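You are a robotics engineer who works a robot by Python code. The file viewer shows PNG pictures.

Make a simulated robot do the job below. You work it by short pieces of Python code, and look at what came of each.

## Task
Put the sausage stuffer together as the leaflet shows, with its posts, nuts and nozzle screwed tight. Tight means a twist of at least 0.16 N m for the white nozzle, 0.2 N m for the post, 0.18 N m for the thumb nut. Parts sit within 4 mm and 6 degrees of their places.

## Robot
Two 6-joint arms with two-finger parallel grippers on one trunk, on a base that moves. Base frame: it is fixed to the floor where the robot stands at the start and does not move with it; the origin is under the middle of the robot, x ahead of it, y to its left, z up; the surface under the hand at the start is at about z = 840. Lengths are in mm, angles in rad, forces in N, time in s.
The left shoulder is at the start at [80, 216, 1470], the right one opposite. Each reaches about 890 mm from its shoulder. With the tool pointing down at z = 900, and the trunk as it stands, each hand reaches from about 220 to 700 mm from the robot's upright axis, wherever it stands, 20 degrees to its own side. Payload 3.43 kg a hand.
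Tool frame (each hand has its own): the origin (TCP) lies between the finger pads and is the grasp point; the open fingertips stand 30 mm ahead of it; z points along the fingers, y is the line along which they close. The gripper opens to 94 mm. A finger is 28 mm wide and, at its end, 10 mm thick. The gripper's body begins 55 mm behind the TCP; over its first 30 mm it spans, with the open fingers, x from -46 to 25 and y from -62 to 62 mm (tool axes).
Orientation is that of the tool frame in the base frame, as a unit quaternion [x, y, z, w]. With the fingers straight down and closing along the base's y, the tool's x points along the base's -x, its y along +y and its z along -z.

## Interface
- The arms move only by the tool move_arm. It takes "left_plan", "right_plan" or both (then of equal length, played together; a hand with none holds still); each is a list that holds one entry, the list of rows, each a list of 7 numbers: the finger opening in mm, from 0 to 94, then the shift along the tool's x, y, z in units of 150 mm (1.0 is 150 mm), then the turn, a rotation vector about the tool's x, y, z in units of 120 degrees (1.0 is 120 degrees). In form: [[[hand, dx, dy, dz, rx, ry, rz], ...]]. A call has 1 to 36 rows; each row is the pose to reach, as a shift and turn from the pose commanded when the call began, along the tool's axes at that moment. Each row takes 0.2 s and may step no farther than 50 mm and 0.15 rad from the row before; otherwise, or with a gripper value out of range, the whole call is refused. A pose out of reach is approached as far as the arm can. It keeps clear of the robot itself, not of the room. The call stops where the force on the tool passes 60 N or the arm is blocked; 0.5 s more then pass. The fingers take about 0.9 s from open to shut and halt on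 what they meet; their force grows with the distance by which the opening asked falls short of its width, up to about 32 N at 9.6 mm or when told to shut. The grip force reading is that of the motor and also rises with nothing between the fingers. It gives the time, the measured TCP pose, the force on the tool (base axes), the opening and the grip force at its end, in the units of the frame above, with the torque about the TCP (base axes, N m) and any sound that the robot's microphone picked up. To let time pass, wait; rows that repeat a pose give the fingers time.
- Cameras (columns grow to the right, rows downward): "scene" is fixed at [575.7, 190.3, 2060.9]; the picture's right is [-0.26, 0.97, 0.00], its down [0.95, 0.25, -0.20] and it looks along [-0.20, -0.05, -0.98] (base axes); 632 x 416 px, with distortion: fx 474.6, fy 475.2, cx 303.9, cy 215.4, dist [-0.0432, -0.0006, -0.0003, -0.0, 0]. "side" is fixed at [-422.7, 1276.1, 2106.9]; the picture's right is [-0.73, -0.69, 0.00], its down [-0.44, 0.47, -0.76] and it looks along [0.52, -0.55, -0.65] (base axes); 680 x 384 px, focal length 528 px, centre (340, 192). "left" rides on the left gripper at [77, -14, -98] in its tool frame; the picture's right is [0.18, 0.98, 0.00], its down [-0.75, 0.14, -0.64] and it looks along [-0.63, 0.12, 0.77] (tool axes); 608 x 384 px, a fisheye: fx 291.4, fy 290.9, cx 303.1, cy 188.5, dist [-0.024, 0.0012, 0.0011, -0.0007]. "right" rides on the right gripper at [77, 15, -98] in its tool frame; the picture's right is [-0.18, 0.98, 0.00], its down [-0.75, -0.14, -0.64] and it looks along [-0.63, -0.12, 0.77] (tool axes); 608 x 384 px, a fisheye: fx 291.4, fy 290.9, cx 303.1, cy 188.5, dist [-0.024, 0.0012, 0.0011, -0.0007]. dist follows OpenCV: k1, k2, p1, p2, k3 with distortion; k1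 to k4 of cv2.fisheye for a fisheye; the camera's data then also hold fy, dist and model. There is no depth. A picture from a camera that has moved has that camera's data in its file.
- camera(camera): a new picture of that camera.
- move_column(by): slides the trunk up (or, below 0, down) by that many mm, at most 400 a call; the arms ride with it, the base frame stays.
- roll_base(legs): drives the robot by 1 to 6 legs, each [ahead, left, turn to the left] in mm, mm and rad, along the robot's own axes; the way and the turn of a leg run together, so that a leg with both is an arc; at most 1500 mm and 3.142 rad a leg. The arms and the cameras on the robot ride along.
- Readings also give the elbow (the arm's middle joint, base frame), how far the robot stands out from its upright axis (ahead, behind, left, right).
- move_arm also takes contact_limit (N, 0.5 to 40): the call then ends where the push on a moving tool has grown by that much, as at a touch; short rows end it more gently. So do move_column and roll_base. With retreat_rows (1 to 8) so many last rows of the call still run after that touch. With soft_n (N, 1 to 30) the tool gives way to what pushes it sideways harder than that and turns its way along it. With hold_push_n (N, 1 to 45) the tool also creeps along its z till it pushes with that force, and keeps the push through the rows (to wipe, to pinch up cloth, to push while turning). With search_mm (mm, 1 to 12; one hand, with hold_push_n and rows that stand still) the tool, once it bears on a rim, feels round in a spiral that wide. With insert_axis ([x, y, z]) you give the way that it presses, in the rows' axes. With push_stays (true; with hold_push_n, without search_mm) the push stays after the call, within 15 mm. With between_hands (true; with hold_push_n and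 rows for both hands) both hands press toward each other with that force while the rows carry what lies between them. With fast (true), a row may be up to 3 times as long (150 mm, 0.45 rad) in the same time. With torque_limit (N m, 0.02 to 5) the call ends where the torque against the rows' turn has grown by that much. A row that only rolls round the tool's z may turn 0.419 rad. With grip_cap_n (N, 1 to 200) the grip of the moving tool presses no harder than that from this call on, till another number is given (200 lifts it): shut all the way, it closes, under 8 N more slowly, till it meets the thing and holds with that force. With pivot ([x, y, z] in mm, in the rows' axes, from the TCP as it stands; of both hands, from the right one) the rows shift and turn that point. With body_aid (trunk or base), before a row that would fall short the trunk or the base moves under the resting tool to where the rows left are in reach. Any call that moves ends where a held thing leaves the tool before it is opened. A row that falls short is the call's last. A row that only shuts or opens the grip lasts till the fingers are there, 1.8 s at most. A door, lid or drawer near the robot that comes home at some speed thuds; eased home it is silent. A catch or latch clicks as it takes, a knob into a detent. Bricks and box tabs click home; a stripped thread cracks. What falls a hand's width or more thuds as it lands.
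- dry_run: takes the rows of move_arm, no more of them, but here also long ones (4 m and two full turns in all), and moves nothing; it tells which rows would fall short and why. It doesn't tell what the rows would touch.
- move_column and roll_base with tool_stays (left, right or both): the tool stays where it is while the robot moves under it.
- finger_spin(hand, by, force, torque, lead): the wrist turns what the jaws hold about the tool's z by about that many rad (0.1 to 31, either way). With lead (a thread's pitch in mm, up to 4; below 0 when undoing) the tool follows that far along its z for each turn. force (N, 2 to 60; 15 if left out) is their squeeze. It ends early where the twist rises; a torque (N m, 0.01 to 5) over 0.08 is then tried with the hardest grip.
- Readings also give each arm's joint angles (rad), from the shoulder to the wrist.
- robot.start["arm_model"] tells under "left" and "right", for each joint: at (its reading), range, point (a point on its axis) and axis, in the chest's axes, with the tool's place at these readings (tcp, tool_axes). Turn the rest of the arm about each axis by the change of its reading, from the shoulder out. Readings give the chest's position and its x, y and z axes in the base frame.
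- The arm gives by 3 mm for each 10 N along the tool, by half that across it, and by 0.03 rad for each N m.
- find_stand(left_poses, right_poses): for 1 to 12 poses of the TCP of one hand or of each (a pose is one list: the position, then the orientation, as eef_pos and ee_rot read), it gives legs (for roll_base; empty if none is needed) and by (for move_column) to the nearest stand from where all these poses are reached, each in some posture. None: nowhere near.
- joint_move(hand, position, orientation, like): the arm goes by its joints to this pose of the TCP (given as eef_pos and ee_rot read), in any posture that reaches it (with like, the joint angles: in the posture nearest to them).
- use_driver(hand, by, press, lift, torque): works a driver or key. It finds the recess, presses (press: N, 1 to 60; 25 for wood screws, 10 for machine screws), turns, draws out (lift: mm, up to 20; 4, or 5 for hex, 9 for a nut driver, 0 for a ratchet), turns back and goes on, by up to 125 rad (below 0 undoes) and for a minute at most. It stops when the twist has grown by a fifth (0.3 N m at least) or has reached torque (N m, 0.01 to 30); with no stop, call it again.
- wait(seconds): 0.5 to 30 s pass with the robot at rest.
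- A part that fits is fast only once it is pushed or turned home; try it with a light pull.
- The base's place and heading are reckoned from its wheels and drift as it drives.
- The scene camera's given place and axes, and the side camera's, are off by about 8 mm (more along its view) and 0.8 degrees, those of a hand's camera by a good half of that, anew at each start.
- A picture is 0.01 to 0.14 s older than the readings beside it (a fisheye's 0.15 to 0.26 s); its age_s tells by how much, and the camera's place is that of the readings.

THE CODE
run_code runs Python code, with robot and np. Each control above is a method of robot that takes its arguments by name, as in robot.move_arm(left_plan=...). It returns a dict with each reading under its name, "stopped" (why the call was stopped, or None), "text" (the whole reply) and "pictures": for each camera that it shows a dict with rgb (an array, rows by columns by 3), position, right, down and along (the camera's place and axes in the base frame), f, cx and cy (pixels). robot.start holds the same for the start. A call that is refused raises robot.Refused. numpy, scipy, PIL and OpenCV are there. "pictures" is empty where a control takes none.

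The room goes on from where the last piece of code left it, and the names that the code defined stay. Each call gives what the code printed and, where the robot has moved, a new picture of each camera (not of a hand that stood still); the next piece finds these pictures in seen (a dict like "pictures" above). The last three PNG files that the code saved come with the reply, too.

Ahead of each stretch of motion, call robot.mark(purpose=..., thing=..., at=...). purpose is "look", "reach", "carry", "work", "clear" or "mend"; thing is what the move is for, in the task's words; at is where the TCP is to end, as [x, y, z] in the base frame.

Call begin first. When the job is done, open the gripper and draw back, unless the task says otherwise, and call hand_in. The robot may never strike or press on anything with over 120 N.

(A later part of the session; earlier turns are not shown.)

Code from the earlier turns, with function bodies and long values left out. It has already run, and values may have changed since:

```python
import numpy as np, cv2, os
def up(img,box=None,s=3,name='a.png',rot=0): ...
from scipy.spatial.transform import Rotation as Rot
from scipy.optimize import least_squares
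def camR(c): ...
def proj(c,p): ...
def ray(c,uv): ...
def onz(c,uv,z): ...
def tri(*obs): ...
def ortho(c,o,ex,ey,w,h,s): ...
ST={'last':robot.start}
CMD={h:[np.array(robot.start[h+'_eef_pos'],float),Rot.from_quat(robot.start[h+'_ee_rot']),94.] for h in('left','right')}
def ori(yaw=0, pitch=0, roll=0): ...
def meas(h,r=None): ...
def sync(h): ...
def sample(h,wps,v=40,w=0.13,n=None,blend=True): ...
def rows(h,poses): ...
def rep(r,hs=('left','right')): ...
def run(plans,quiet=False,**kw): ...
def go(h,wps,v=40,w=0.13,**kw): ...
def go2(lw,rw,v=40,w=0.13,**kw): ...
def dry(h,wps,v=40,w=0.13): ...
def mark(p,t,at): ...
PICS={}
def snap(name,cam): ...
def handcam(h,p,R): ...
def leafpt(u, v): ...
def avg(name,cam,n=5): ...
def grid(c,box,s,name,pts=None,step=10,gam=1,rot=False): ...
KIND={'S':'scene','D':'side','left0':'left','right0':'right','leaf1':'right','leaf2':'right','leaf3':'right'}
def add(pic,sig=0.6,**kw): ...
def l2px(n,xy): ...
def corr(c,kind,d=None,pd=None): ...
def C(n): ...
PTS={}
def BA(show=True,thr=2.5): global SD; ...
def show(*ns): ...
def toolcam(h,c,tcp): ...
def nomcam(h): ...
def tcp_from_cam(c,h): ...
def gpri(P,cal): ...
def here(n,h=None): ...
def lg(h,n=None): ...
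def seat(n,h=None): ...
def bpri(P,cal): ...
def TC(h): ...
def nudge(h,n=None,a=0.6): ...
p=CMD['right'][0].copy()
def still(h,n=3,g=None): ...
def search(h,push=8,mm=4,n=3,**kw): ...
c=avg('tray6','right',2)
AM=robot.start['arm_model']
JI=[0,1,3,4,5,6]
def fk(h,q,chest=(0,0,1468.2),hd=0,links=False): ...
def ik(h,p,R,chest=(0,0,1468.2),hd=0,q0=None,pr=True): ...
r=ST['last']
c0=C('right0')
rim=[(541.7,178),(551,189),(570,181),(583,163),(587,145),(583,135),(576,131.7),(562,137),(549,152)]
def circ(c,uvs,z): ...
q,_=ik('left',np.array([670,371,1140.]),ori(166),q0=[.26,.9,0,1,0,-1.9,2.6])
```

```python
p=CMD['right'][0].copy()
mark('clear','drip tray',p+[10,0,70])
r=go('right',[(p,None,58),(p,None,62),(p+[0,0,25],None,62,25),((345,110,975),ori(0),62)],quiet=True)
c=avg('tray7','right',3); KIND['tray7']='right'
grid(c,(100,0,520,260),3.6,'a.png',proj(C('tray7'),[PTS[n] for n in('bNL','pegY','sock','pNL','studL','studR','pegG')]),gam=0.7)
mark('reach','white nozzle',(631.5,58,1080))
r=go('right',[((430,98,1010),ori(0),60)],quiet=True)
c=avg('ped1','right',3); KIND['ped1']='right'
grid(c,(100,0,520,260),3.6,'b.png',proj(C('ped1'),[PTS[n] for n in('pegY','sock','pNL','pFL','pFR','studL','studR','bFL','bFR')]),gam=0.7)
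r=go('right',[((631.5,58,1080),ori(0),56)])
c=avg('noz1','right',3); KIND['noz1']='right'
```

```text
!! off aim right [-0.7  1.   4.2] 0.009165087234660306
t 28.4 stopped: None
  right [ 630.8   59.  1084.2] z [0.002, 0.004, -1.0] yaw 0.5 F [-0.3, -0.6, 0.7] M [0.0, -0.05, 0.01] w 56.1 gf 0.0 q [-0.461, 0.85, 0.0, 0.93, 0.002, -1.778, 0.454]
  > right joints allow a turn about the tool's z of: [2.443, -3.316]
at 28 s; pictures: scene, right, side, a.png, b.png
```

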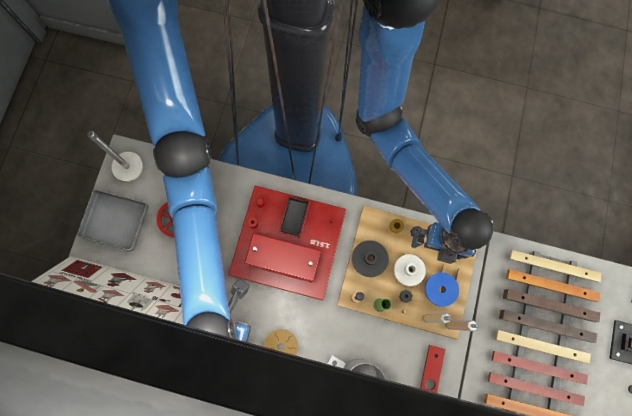

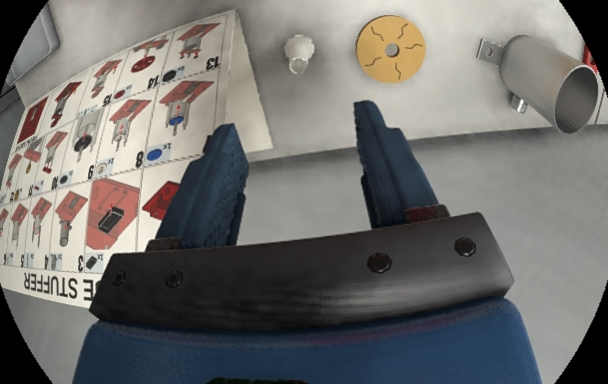

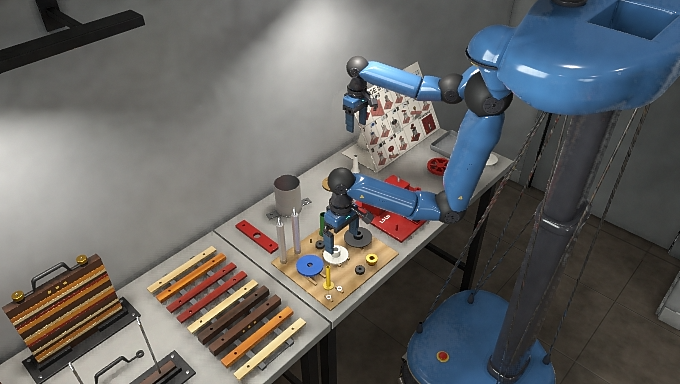

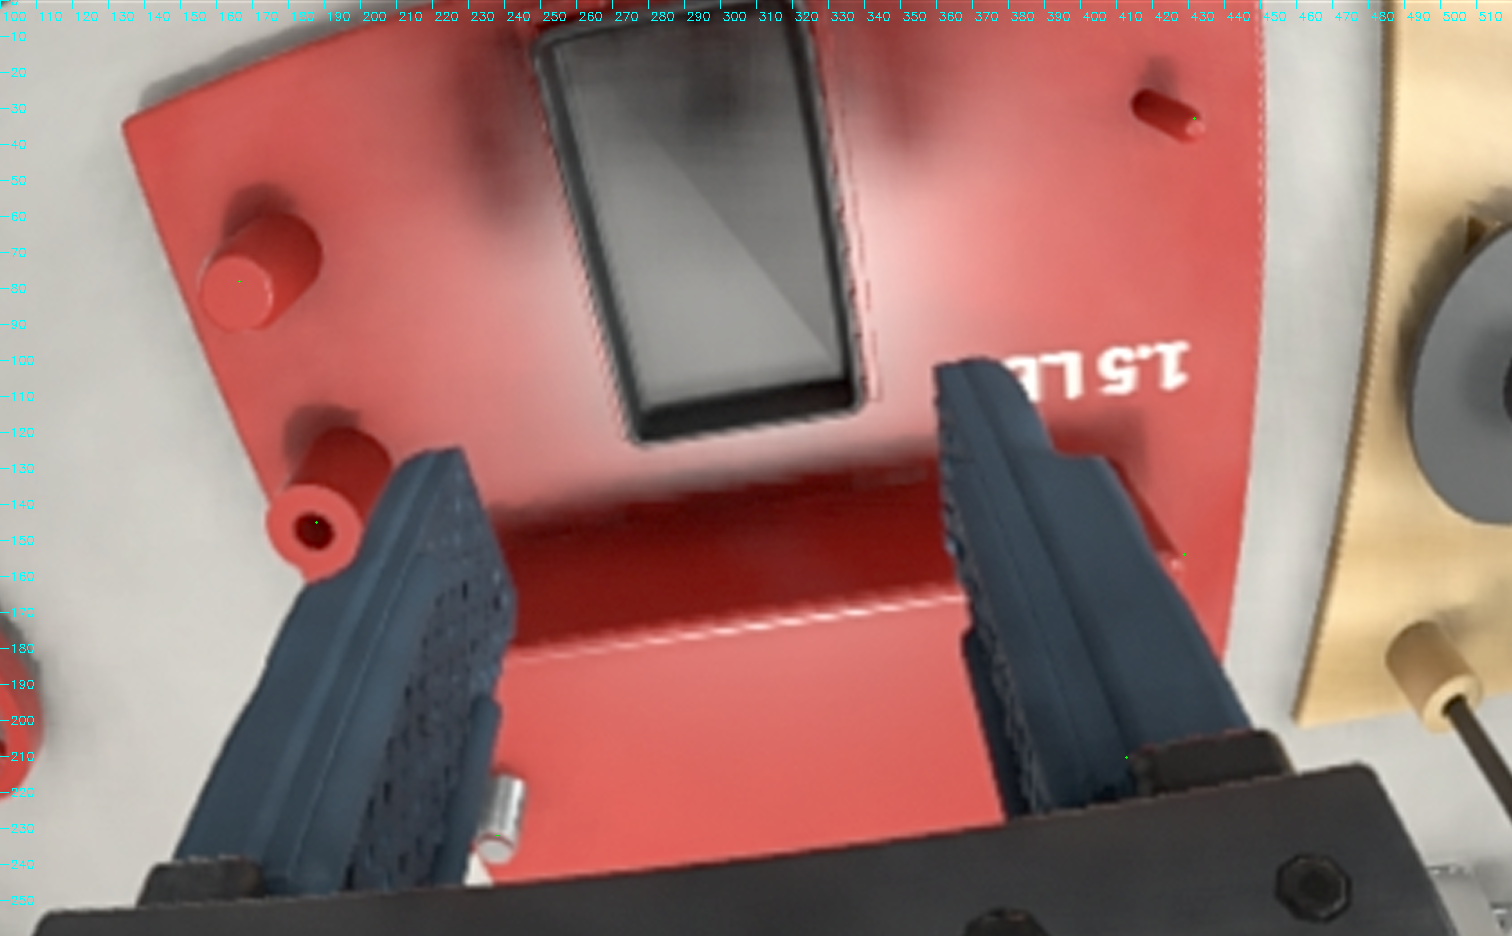

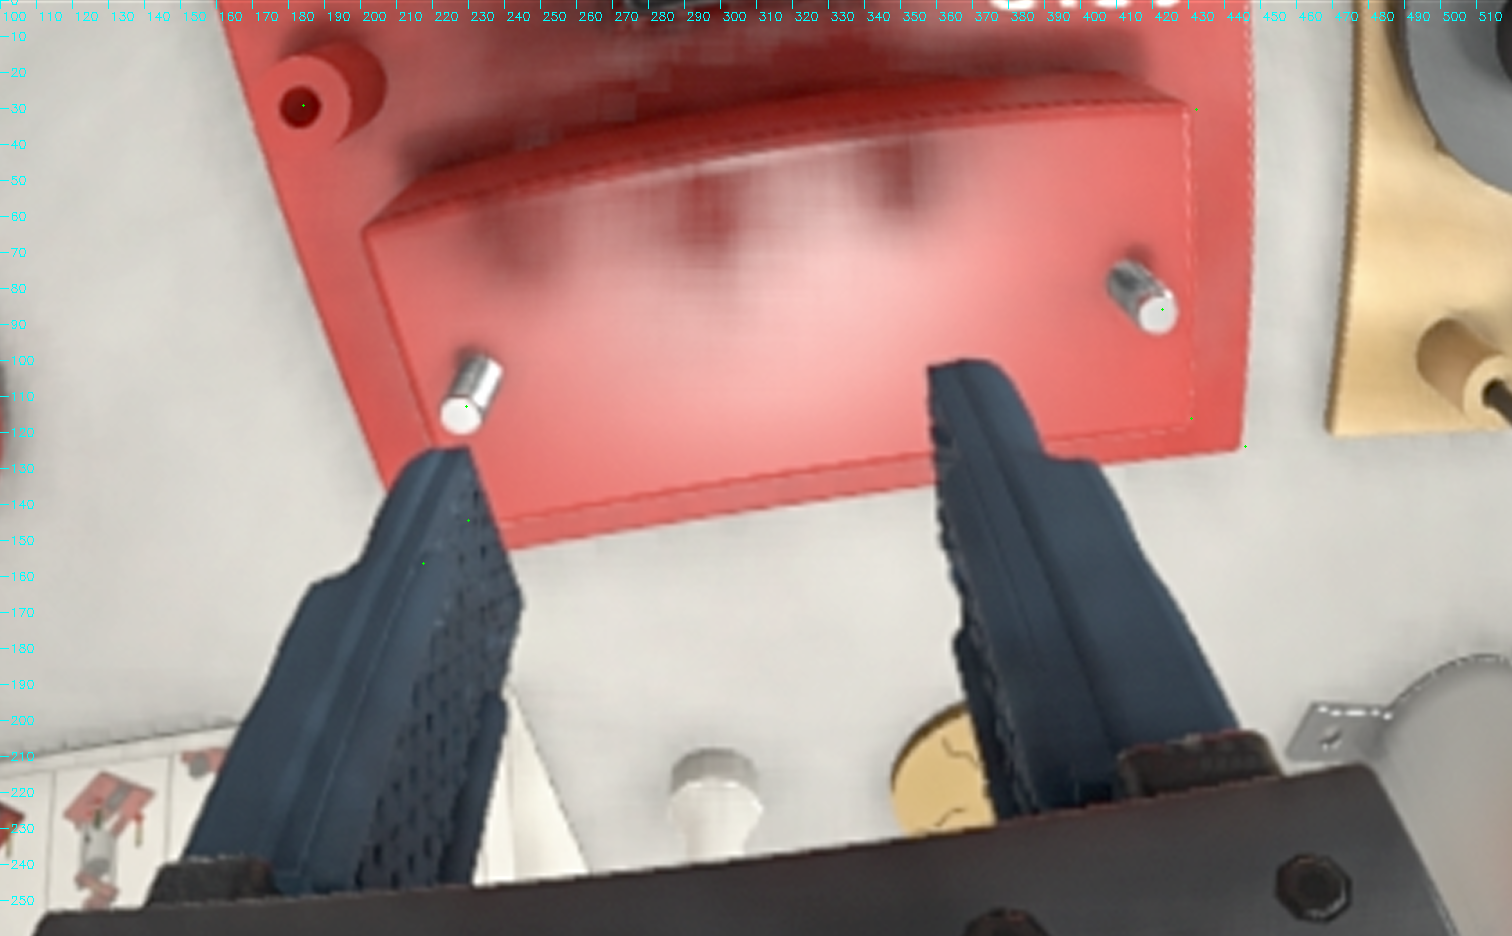

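```python
add('tray7',0.6,bNR=(134,34.5),pegG=(165.8,81.5),sock=(187.2,147.3),pegY=(432.3,35.7),studR=(237.7,235.5),wFR=(460.5,201))
add('ped1',0.6,sock=(183.3,29.7),studR=(228,115.3),studL=(421.7,87.2),pNL=(430.7,29.5),pFL=(431,118.3),bFL=(444.7,124.7),wFR=(469.7,121),earR=(469.5,204.5),pNR=(200.7,64))
add('S',0.5,pNR=(253.1,233))
nudge('right','noz1'); nudge('left','left0',0.8)
mark('reach','cylinder',(670,371,1140))
r=go('left',[((385,420,1035),ori(-3),94),((470,385,1085),ori(-6),94)],quiet=True)
c=avg('left1','left',3); KIND['left1']='left'
r=go('left',[((670,371,1140),ori(-14.2),94)])
c=avg('cyl1','left',3); KIND['cyl1']='left'
S2=avg('S2','scene',6); D2=avg('D2','side',6); KIND['S2']='scene'; KIND['D2']='side'
grid(PICS['noz1'],(220,0,608,150),4,'a.png',proj(C('noz1'),[PTS[n] for n in('noz','cyl','earR','lBL','lF')]),gam=0.9)
grid(PICS['left1'],(20,0,520,270),3.2,'b.png',proj(C('left1'),[PTS[n] for n in('noz','cyl','earR','post1','post2','green','prick','nutA','barN','barC','studL','studR')]),gam=0.9)
grid(PICS['cyl1'],(150,0,480,200),4.6,'c.png',proj(C('cyl1'),[PTS[n] for n in('noz','cyl','earR','barN','barC')]),gam=0.9)
```

```text
!! off aim left [-123.2   64.3  -78.1] 0.0947409346727888
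!! off aim left [-291.7   80.7 -127.5] 0.2121131381965107
t 30.3 stopped: None
  left [ 378.3  451.7 1012.5] z [0.004, 0.01, -1.0] yaw -2.1 F [-0.1, -0.8, -0.1] M [0.01, -0.01, 0.0] w 93.9 gf 0.1 q [0.667, 0.11, 0.0, 1.911, -0.005, -2.011, -0.703]
  > left hand out of reach, approached as far as the arm can: row 2 (row 2: joint 5 at its end (1 is at the shoulder); short by 35.0 mm and 0.017 rad)
  > left joints allow a turn about the tool's z of: [2.269, -3.665]
at 30 s; pictures: scene, left, side, a.png, b.png, c.png
```

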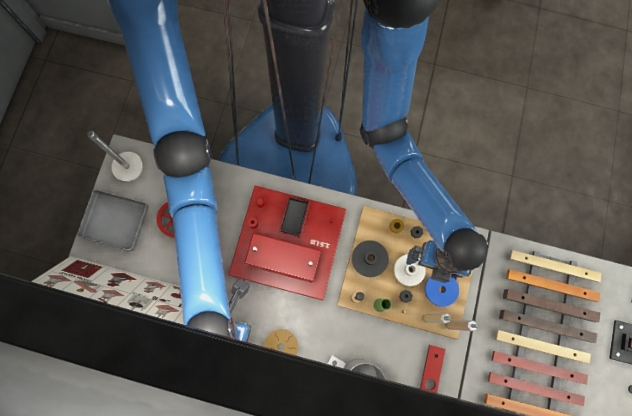

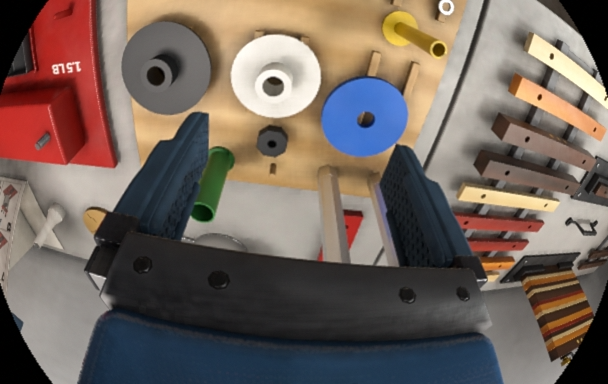

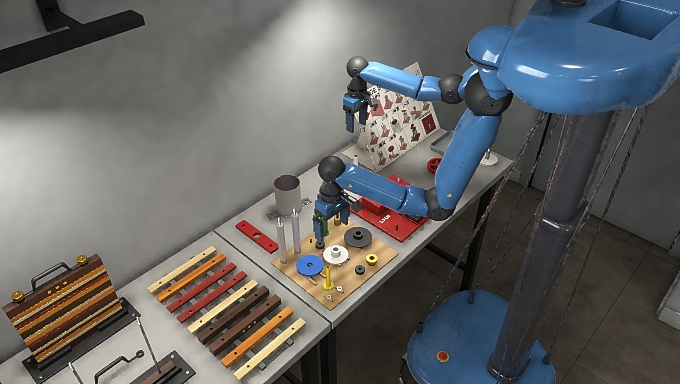

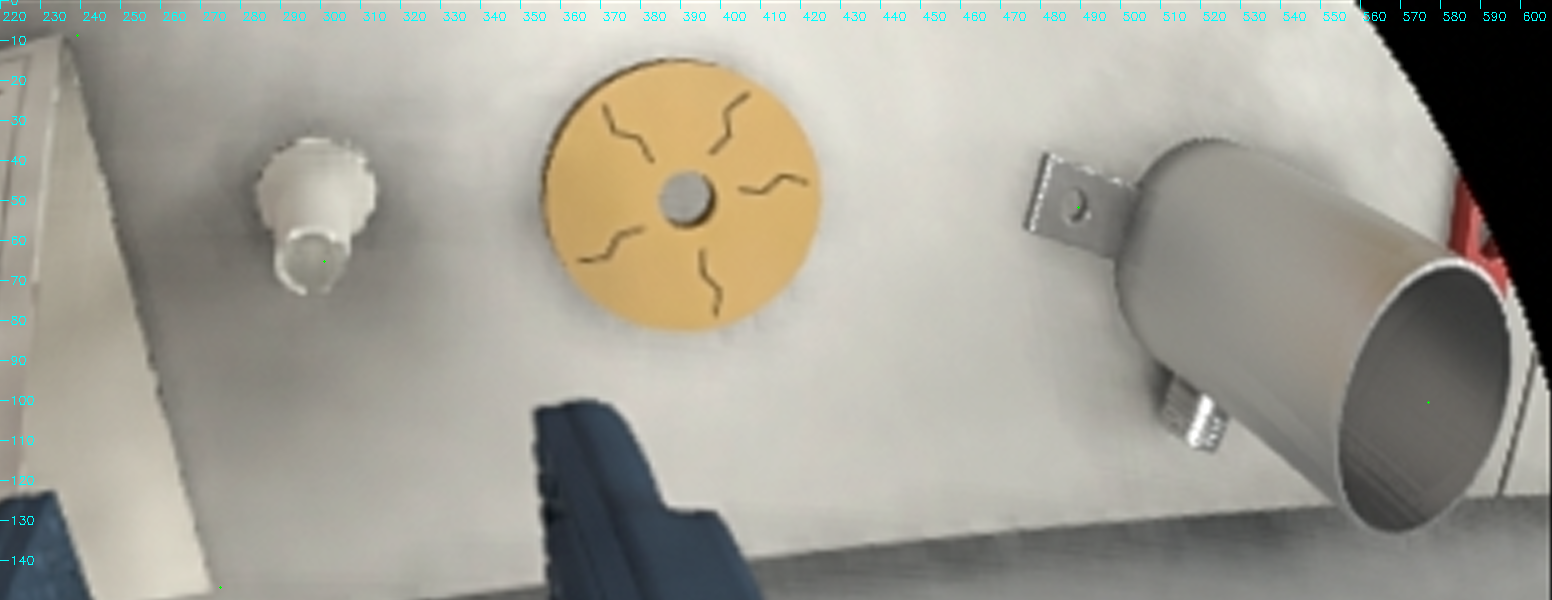

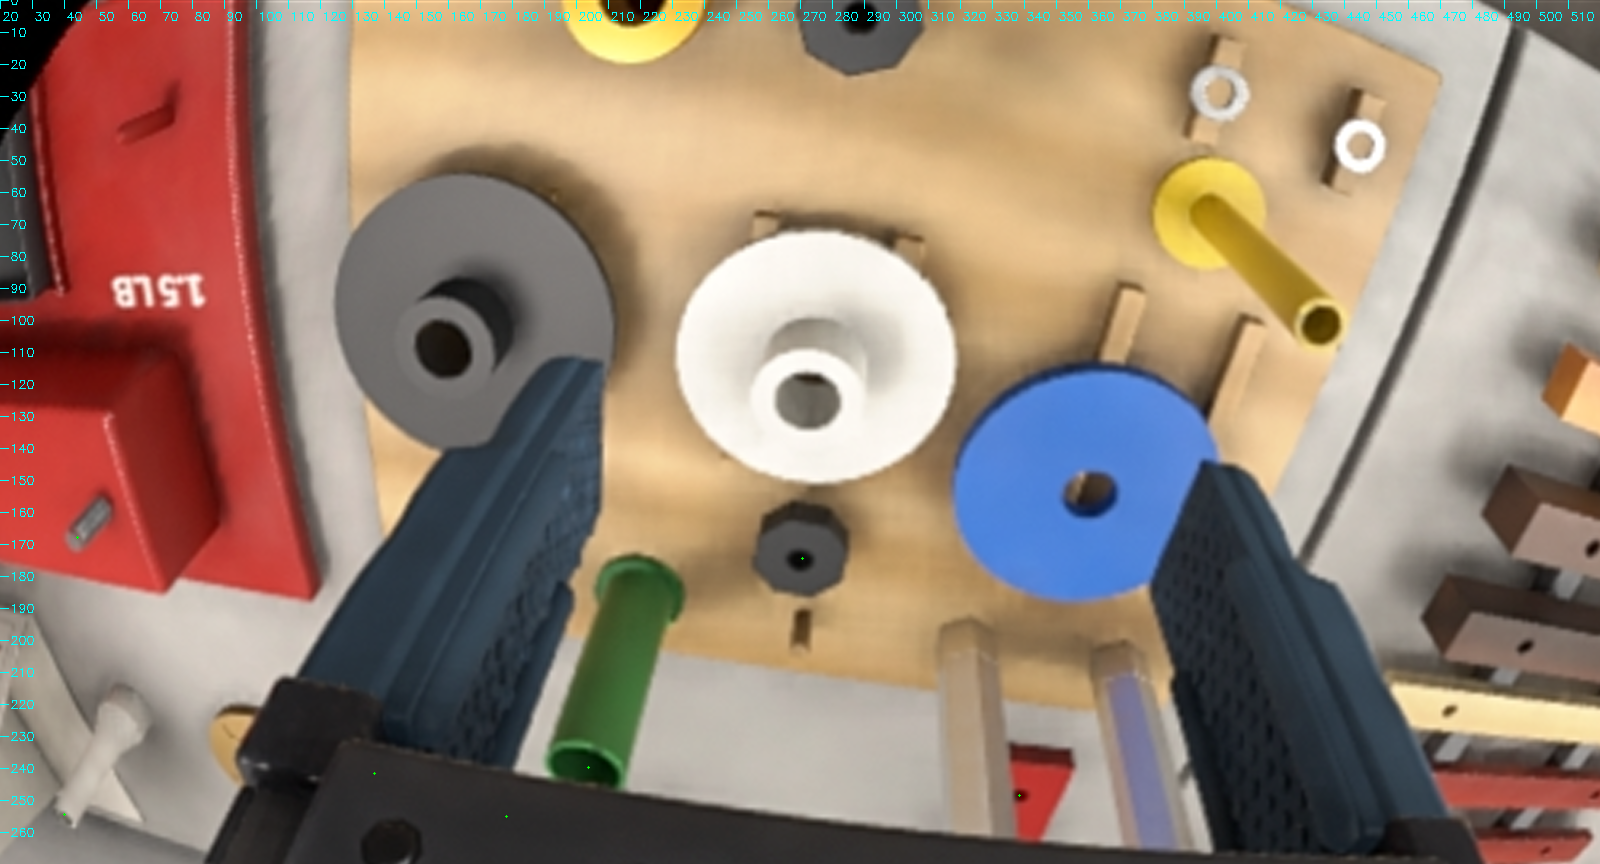

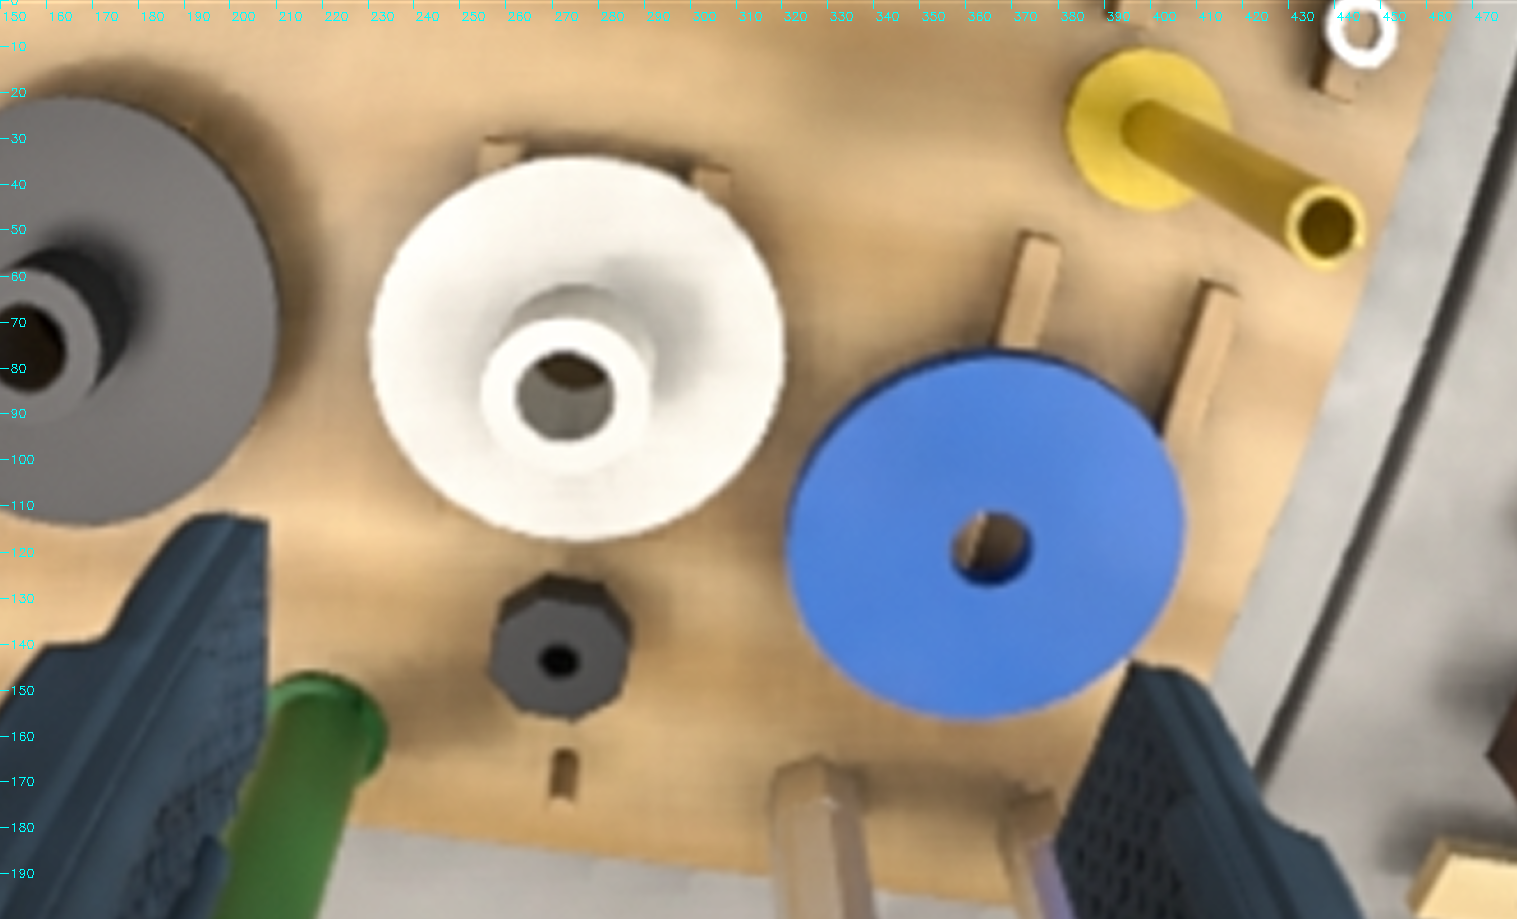

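```python
_run0=run
def run(plans,quiet=False,check=True,**kw):
    if check and 'search_mm' not in kw and 'pivot' not in kw:
        d=robot.dry_run(**{h+'_plan':[rows(h,ps)] for h,ps in plans.items()})
        if 'every row is in reach' not in d['text']: raise RuntimeError('DRY: '+d['text'])
    r=_run0(plans,quiet,**kw)
    if 'out of reach' in r['text']:
        for h in plans: sync(h)
        rep(r,list(plans)); raise RuntimeError('fell short')
    return r
PICS['left2']=PICS.pop('cyl1'); KIND['left2']='left'
add('left1',0.7,lid=(158.8,109),white=(272.3,125),blue=(360.6,154.2),nutA=(269.8,174.6),wa1=(401.2,29.2),wa2=(445,45.6),yel=(432.7,100.8),wNL=(470.6,23.5),barN=(339,248.7),green=(203.6,238.5),studL=(44.3,168.5),bFL=(117.3,187.2),pFL=(71.6,185.3),pNL=(53.4,129.5),noz=(40,255.6))
add('left2',0.6,white=(272.8,86.1),blue=(365.6,119.1),nutA=(271.5,143.7),wa2=(445.7,6.7),yel=(438.3,49.3),lid=(155.5,75.4))
add('noz1',0.7,noz=(297.7,65.3),earR=(489,51),lF=(272.5,148.5),lBL=(235.5,8.5))
sync('left'); nudge('left','left2',0.5)
mark('reach','cylinder',(670,371,1140))
r=go('left',[((445,392,1035),ori(-4,14),94),((540,378,1080),ori(-8,9),94)],quiet=True)
c=avg('left3','left',3); KIND['left3']='left'
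r=go('left',[((670,371,1140),ori(-14.2),94)])
c=avg('cyl1','left',3); KIND['cyl1']='left'
S2=avg('S2','scene',6); D2=avg('D2','side',6)
grid(PICS['left3'],(20,0,520,270),3.2,'b.png',proj(C('left3'),[PTS[n] for n in('noz','cyl','earR','post1','post2','green','prick','nutA','barN','barC','studL','studR')]),gam=0.9)
grid(PICS['cyl1'],(150,0,480,200),4.6,'c.png',proj(C('cyl1'),[PTS[n] for n in('noz','cyl','earR','barN','barC')]),gam=0.9)
```

```text
t 33.3 stopped: None
  left [ 668.2  371.6 1143.2] z [0.003, -0.006, -1.0] yaw -14.1 F [0.8, 0.6, 0.2] M [-0.01, -0.01, 0.02] w 93.9 gf 0.0 q [0.264, 0.862, 0.0, 1.101, 0.009, -1.962, -0.508]
  > left joints allow a turn about the tool's z of: [2.443, -3.491]
at 33 s; pictures: scene, left, side, b.png, c.png
```

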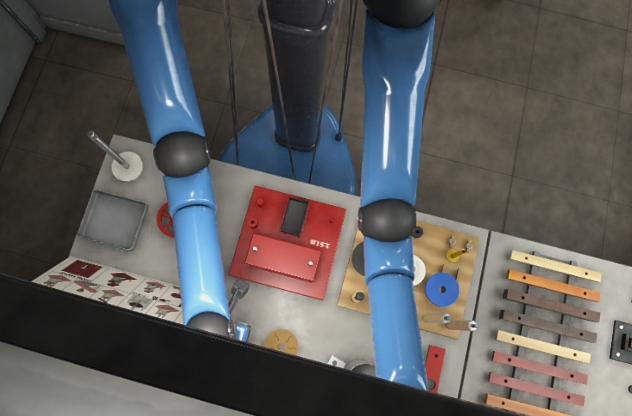

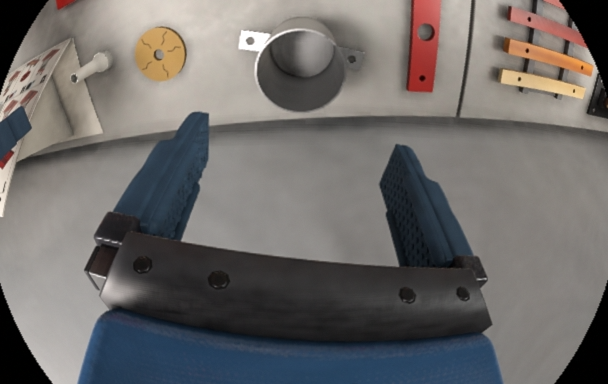

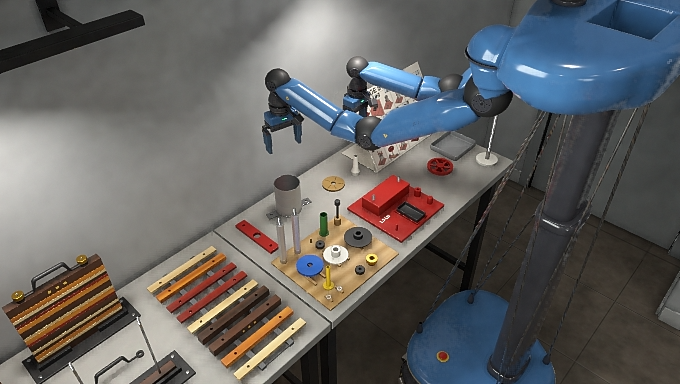

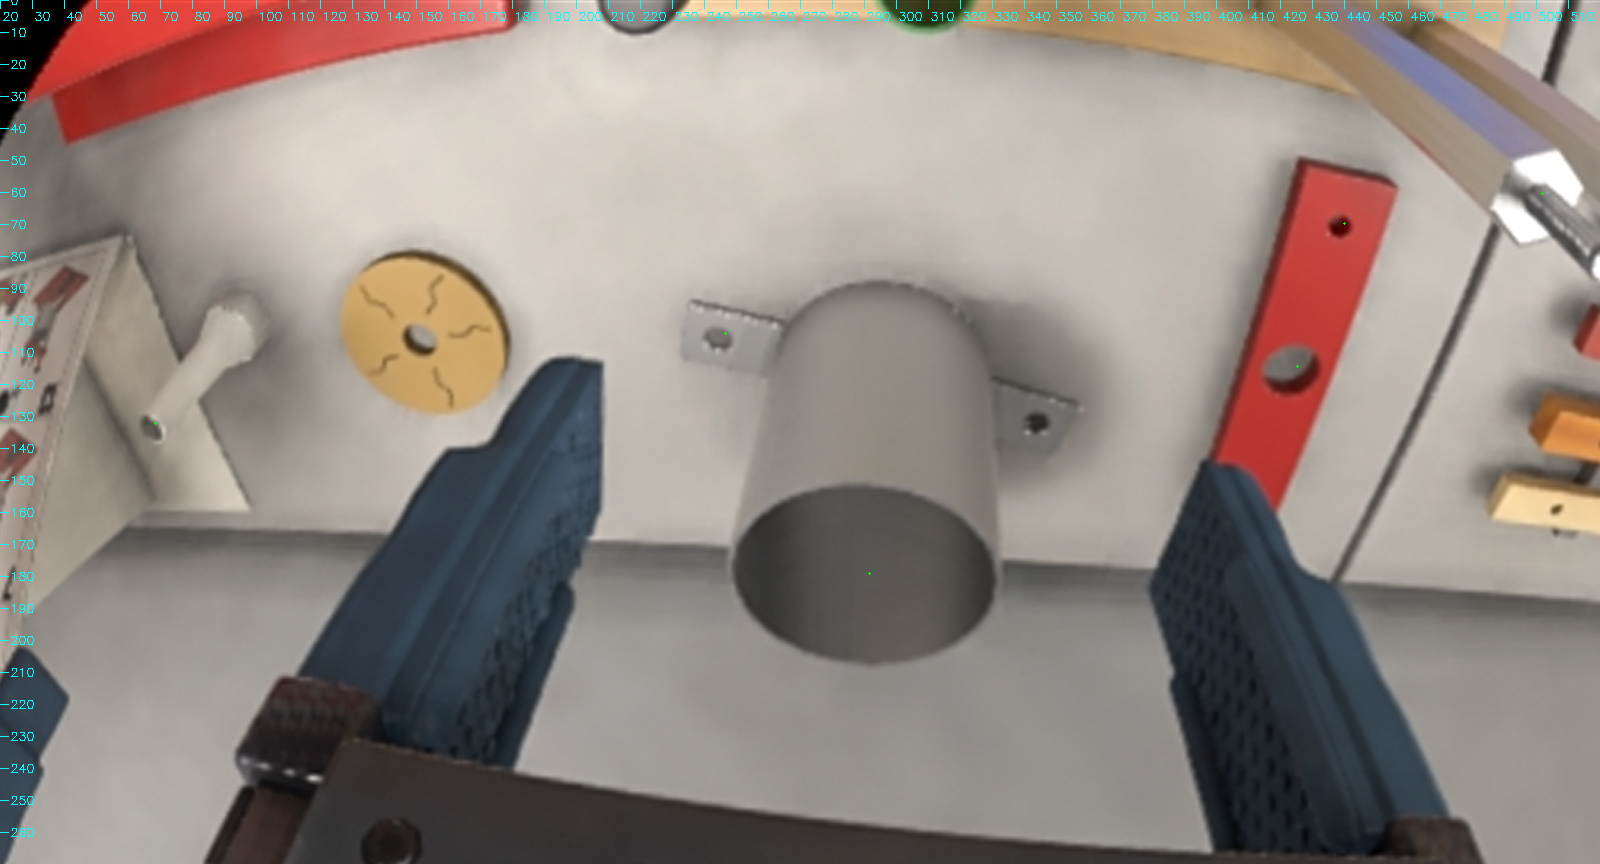

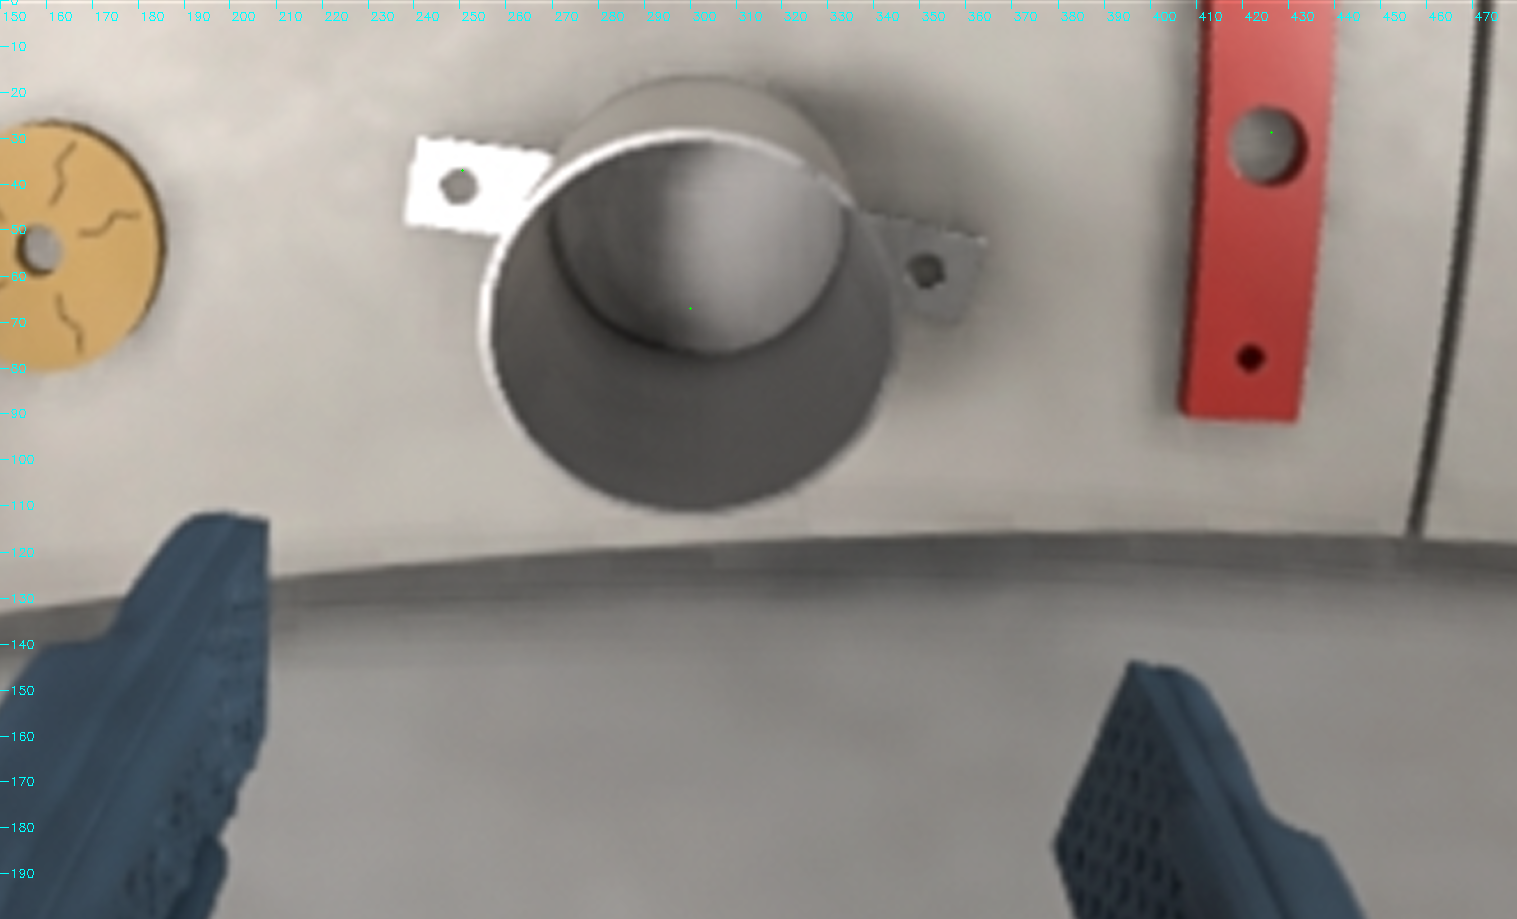

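```python
add('left3',0.7,earR=(244.3,106),earL=(344,132.5),barN=(438.8,70.6),barC=(423.3,115.3),noz=(67.7,133.7),post1=(500.3,62),bFL=(178.5,8.5),bFR=(40.8,45),lF=(98.3,159.3),cork=(151.3,105.5))
add('cyl1',0.6,earR=(249.8,40.4),earL=(351.5,58.8),barC=(425.6,31.5),barF=(421.8,77.7),cork=(158.3,54.3),noz=(74,78.7))
add('noz1',0.6,cork=(391.8,49.6)); add('D',0.5,barF=(243.4,224.7),earL=(271.7,215))
def column(by,**kw):
    r=robot.move_column(by=by,**kw); old=ST['last']; ST['last']=r
    for h in CMD:
        if kw.get('tool_stays') not in(h,'both'): CMD[h][0]=CMD[h][0]+[0,0,r['chest position'][2]-old['chest position'][2]]
    print('chest',r['chest position'],r['trunk travel left (down, up)']); rep(r); return r
nudge('left','cyl1')
mark('reach','cylinder',(670,371,1018))
r=column(-125)
c=avg('cyl2','left',3); KIND['cyl2']='left'; c=avg('noz2','right',3); KIND['noz2']='right'
lg('left','cyl2'); lg('right','noz2')
grid(PICS['noz2'],(200,30,420,220),6,'a.png',proj(C('noz2'),[PTS[n] for n in('noz','cyl','earR','lBL','lF')]),gam=1.2)
grid(PICS['cyl2'],(170,10,450,260),5,'b.png',proj(C('cyl2'),[PTS[n] for n in('noz','cyl','earR','barN','barC')]),gam=0.9)
grid(D2,(310,100,520,250),7,'c.png',gam=0.9)
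```

```text
chest [0.5, -0.1, 1345.0] [-676.0, 164.0]
t 35.4 stopped: None
  left [ 666.6  372.6 1019.7] z [0.007, -0.005, -1.0] yaw -14.1 F [0.8, -0.2, 0.6] M [-0.01, 0.0, -0.01] w 93.9 gf 0.2 q [0.264, 0.86, 0.0, 1.105, 0.009, -1.96, -0.508]
  right [631.   58.1 958.7] z [0.002, 0.004, -1.0] yaw 0.5 F [-0.3, -0.1, -0.1] M [-0.02, 0.01, -0.04] w 56.1 gf 0.1 q [-0.461, 0.85, 0.0, 0.932, 0.002, -1.778, 0.456]
read-cmd / cam-cmd [-2.61  0.65  1.97] [-0.06 -0.3   0.05] [-2.63  0.47  1.62] [-0.17 -0.32 -0.07]
read-cmd / cam-cmd [-0.25  0.45  0.71] [ 0.1  -0.02  0.18] [-1.2  -0.15 -0.74] [-0.04 -0.11  0.13]
at 35 s; pictures: scene, right, left, side, a.png, b.png, c.png
```

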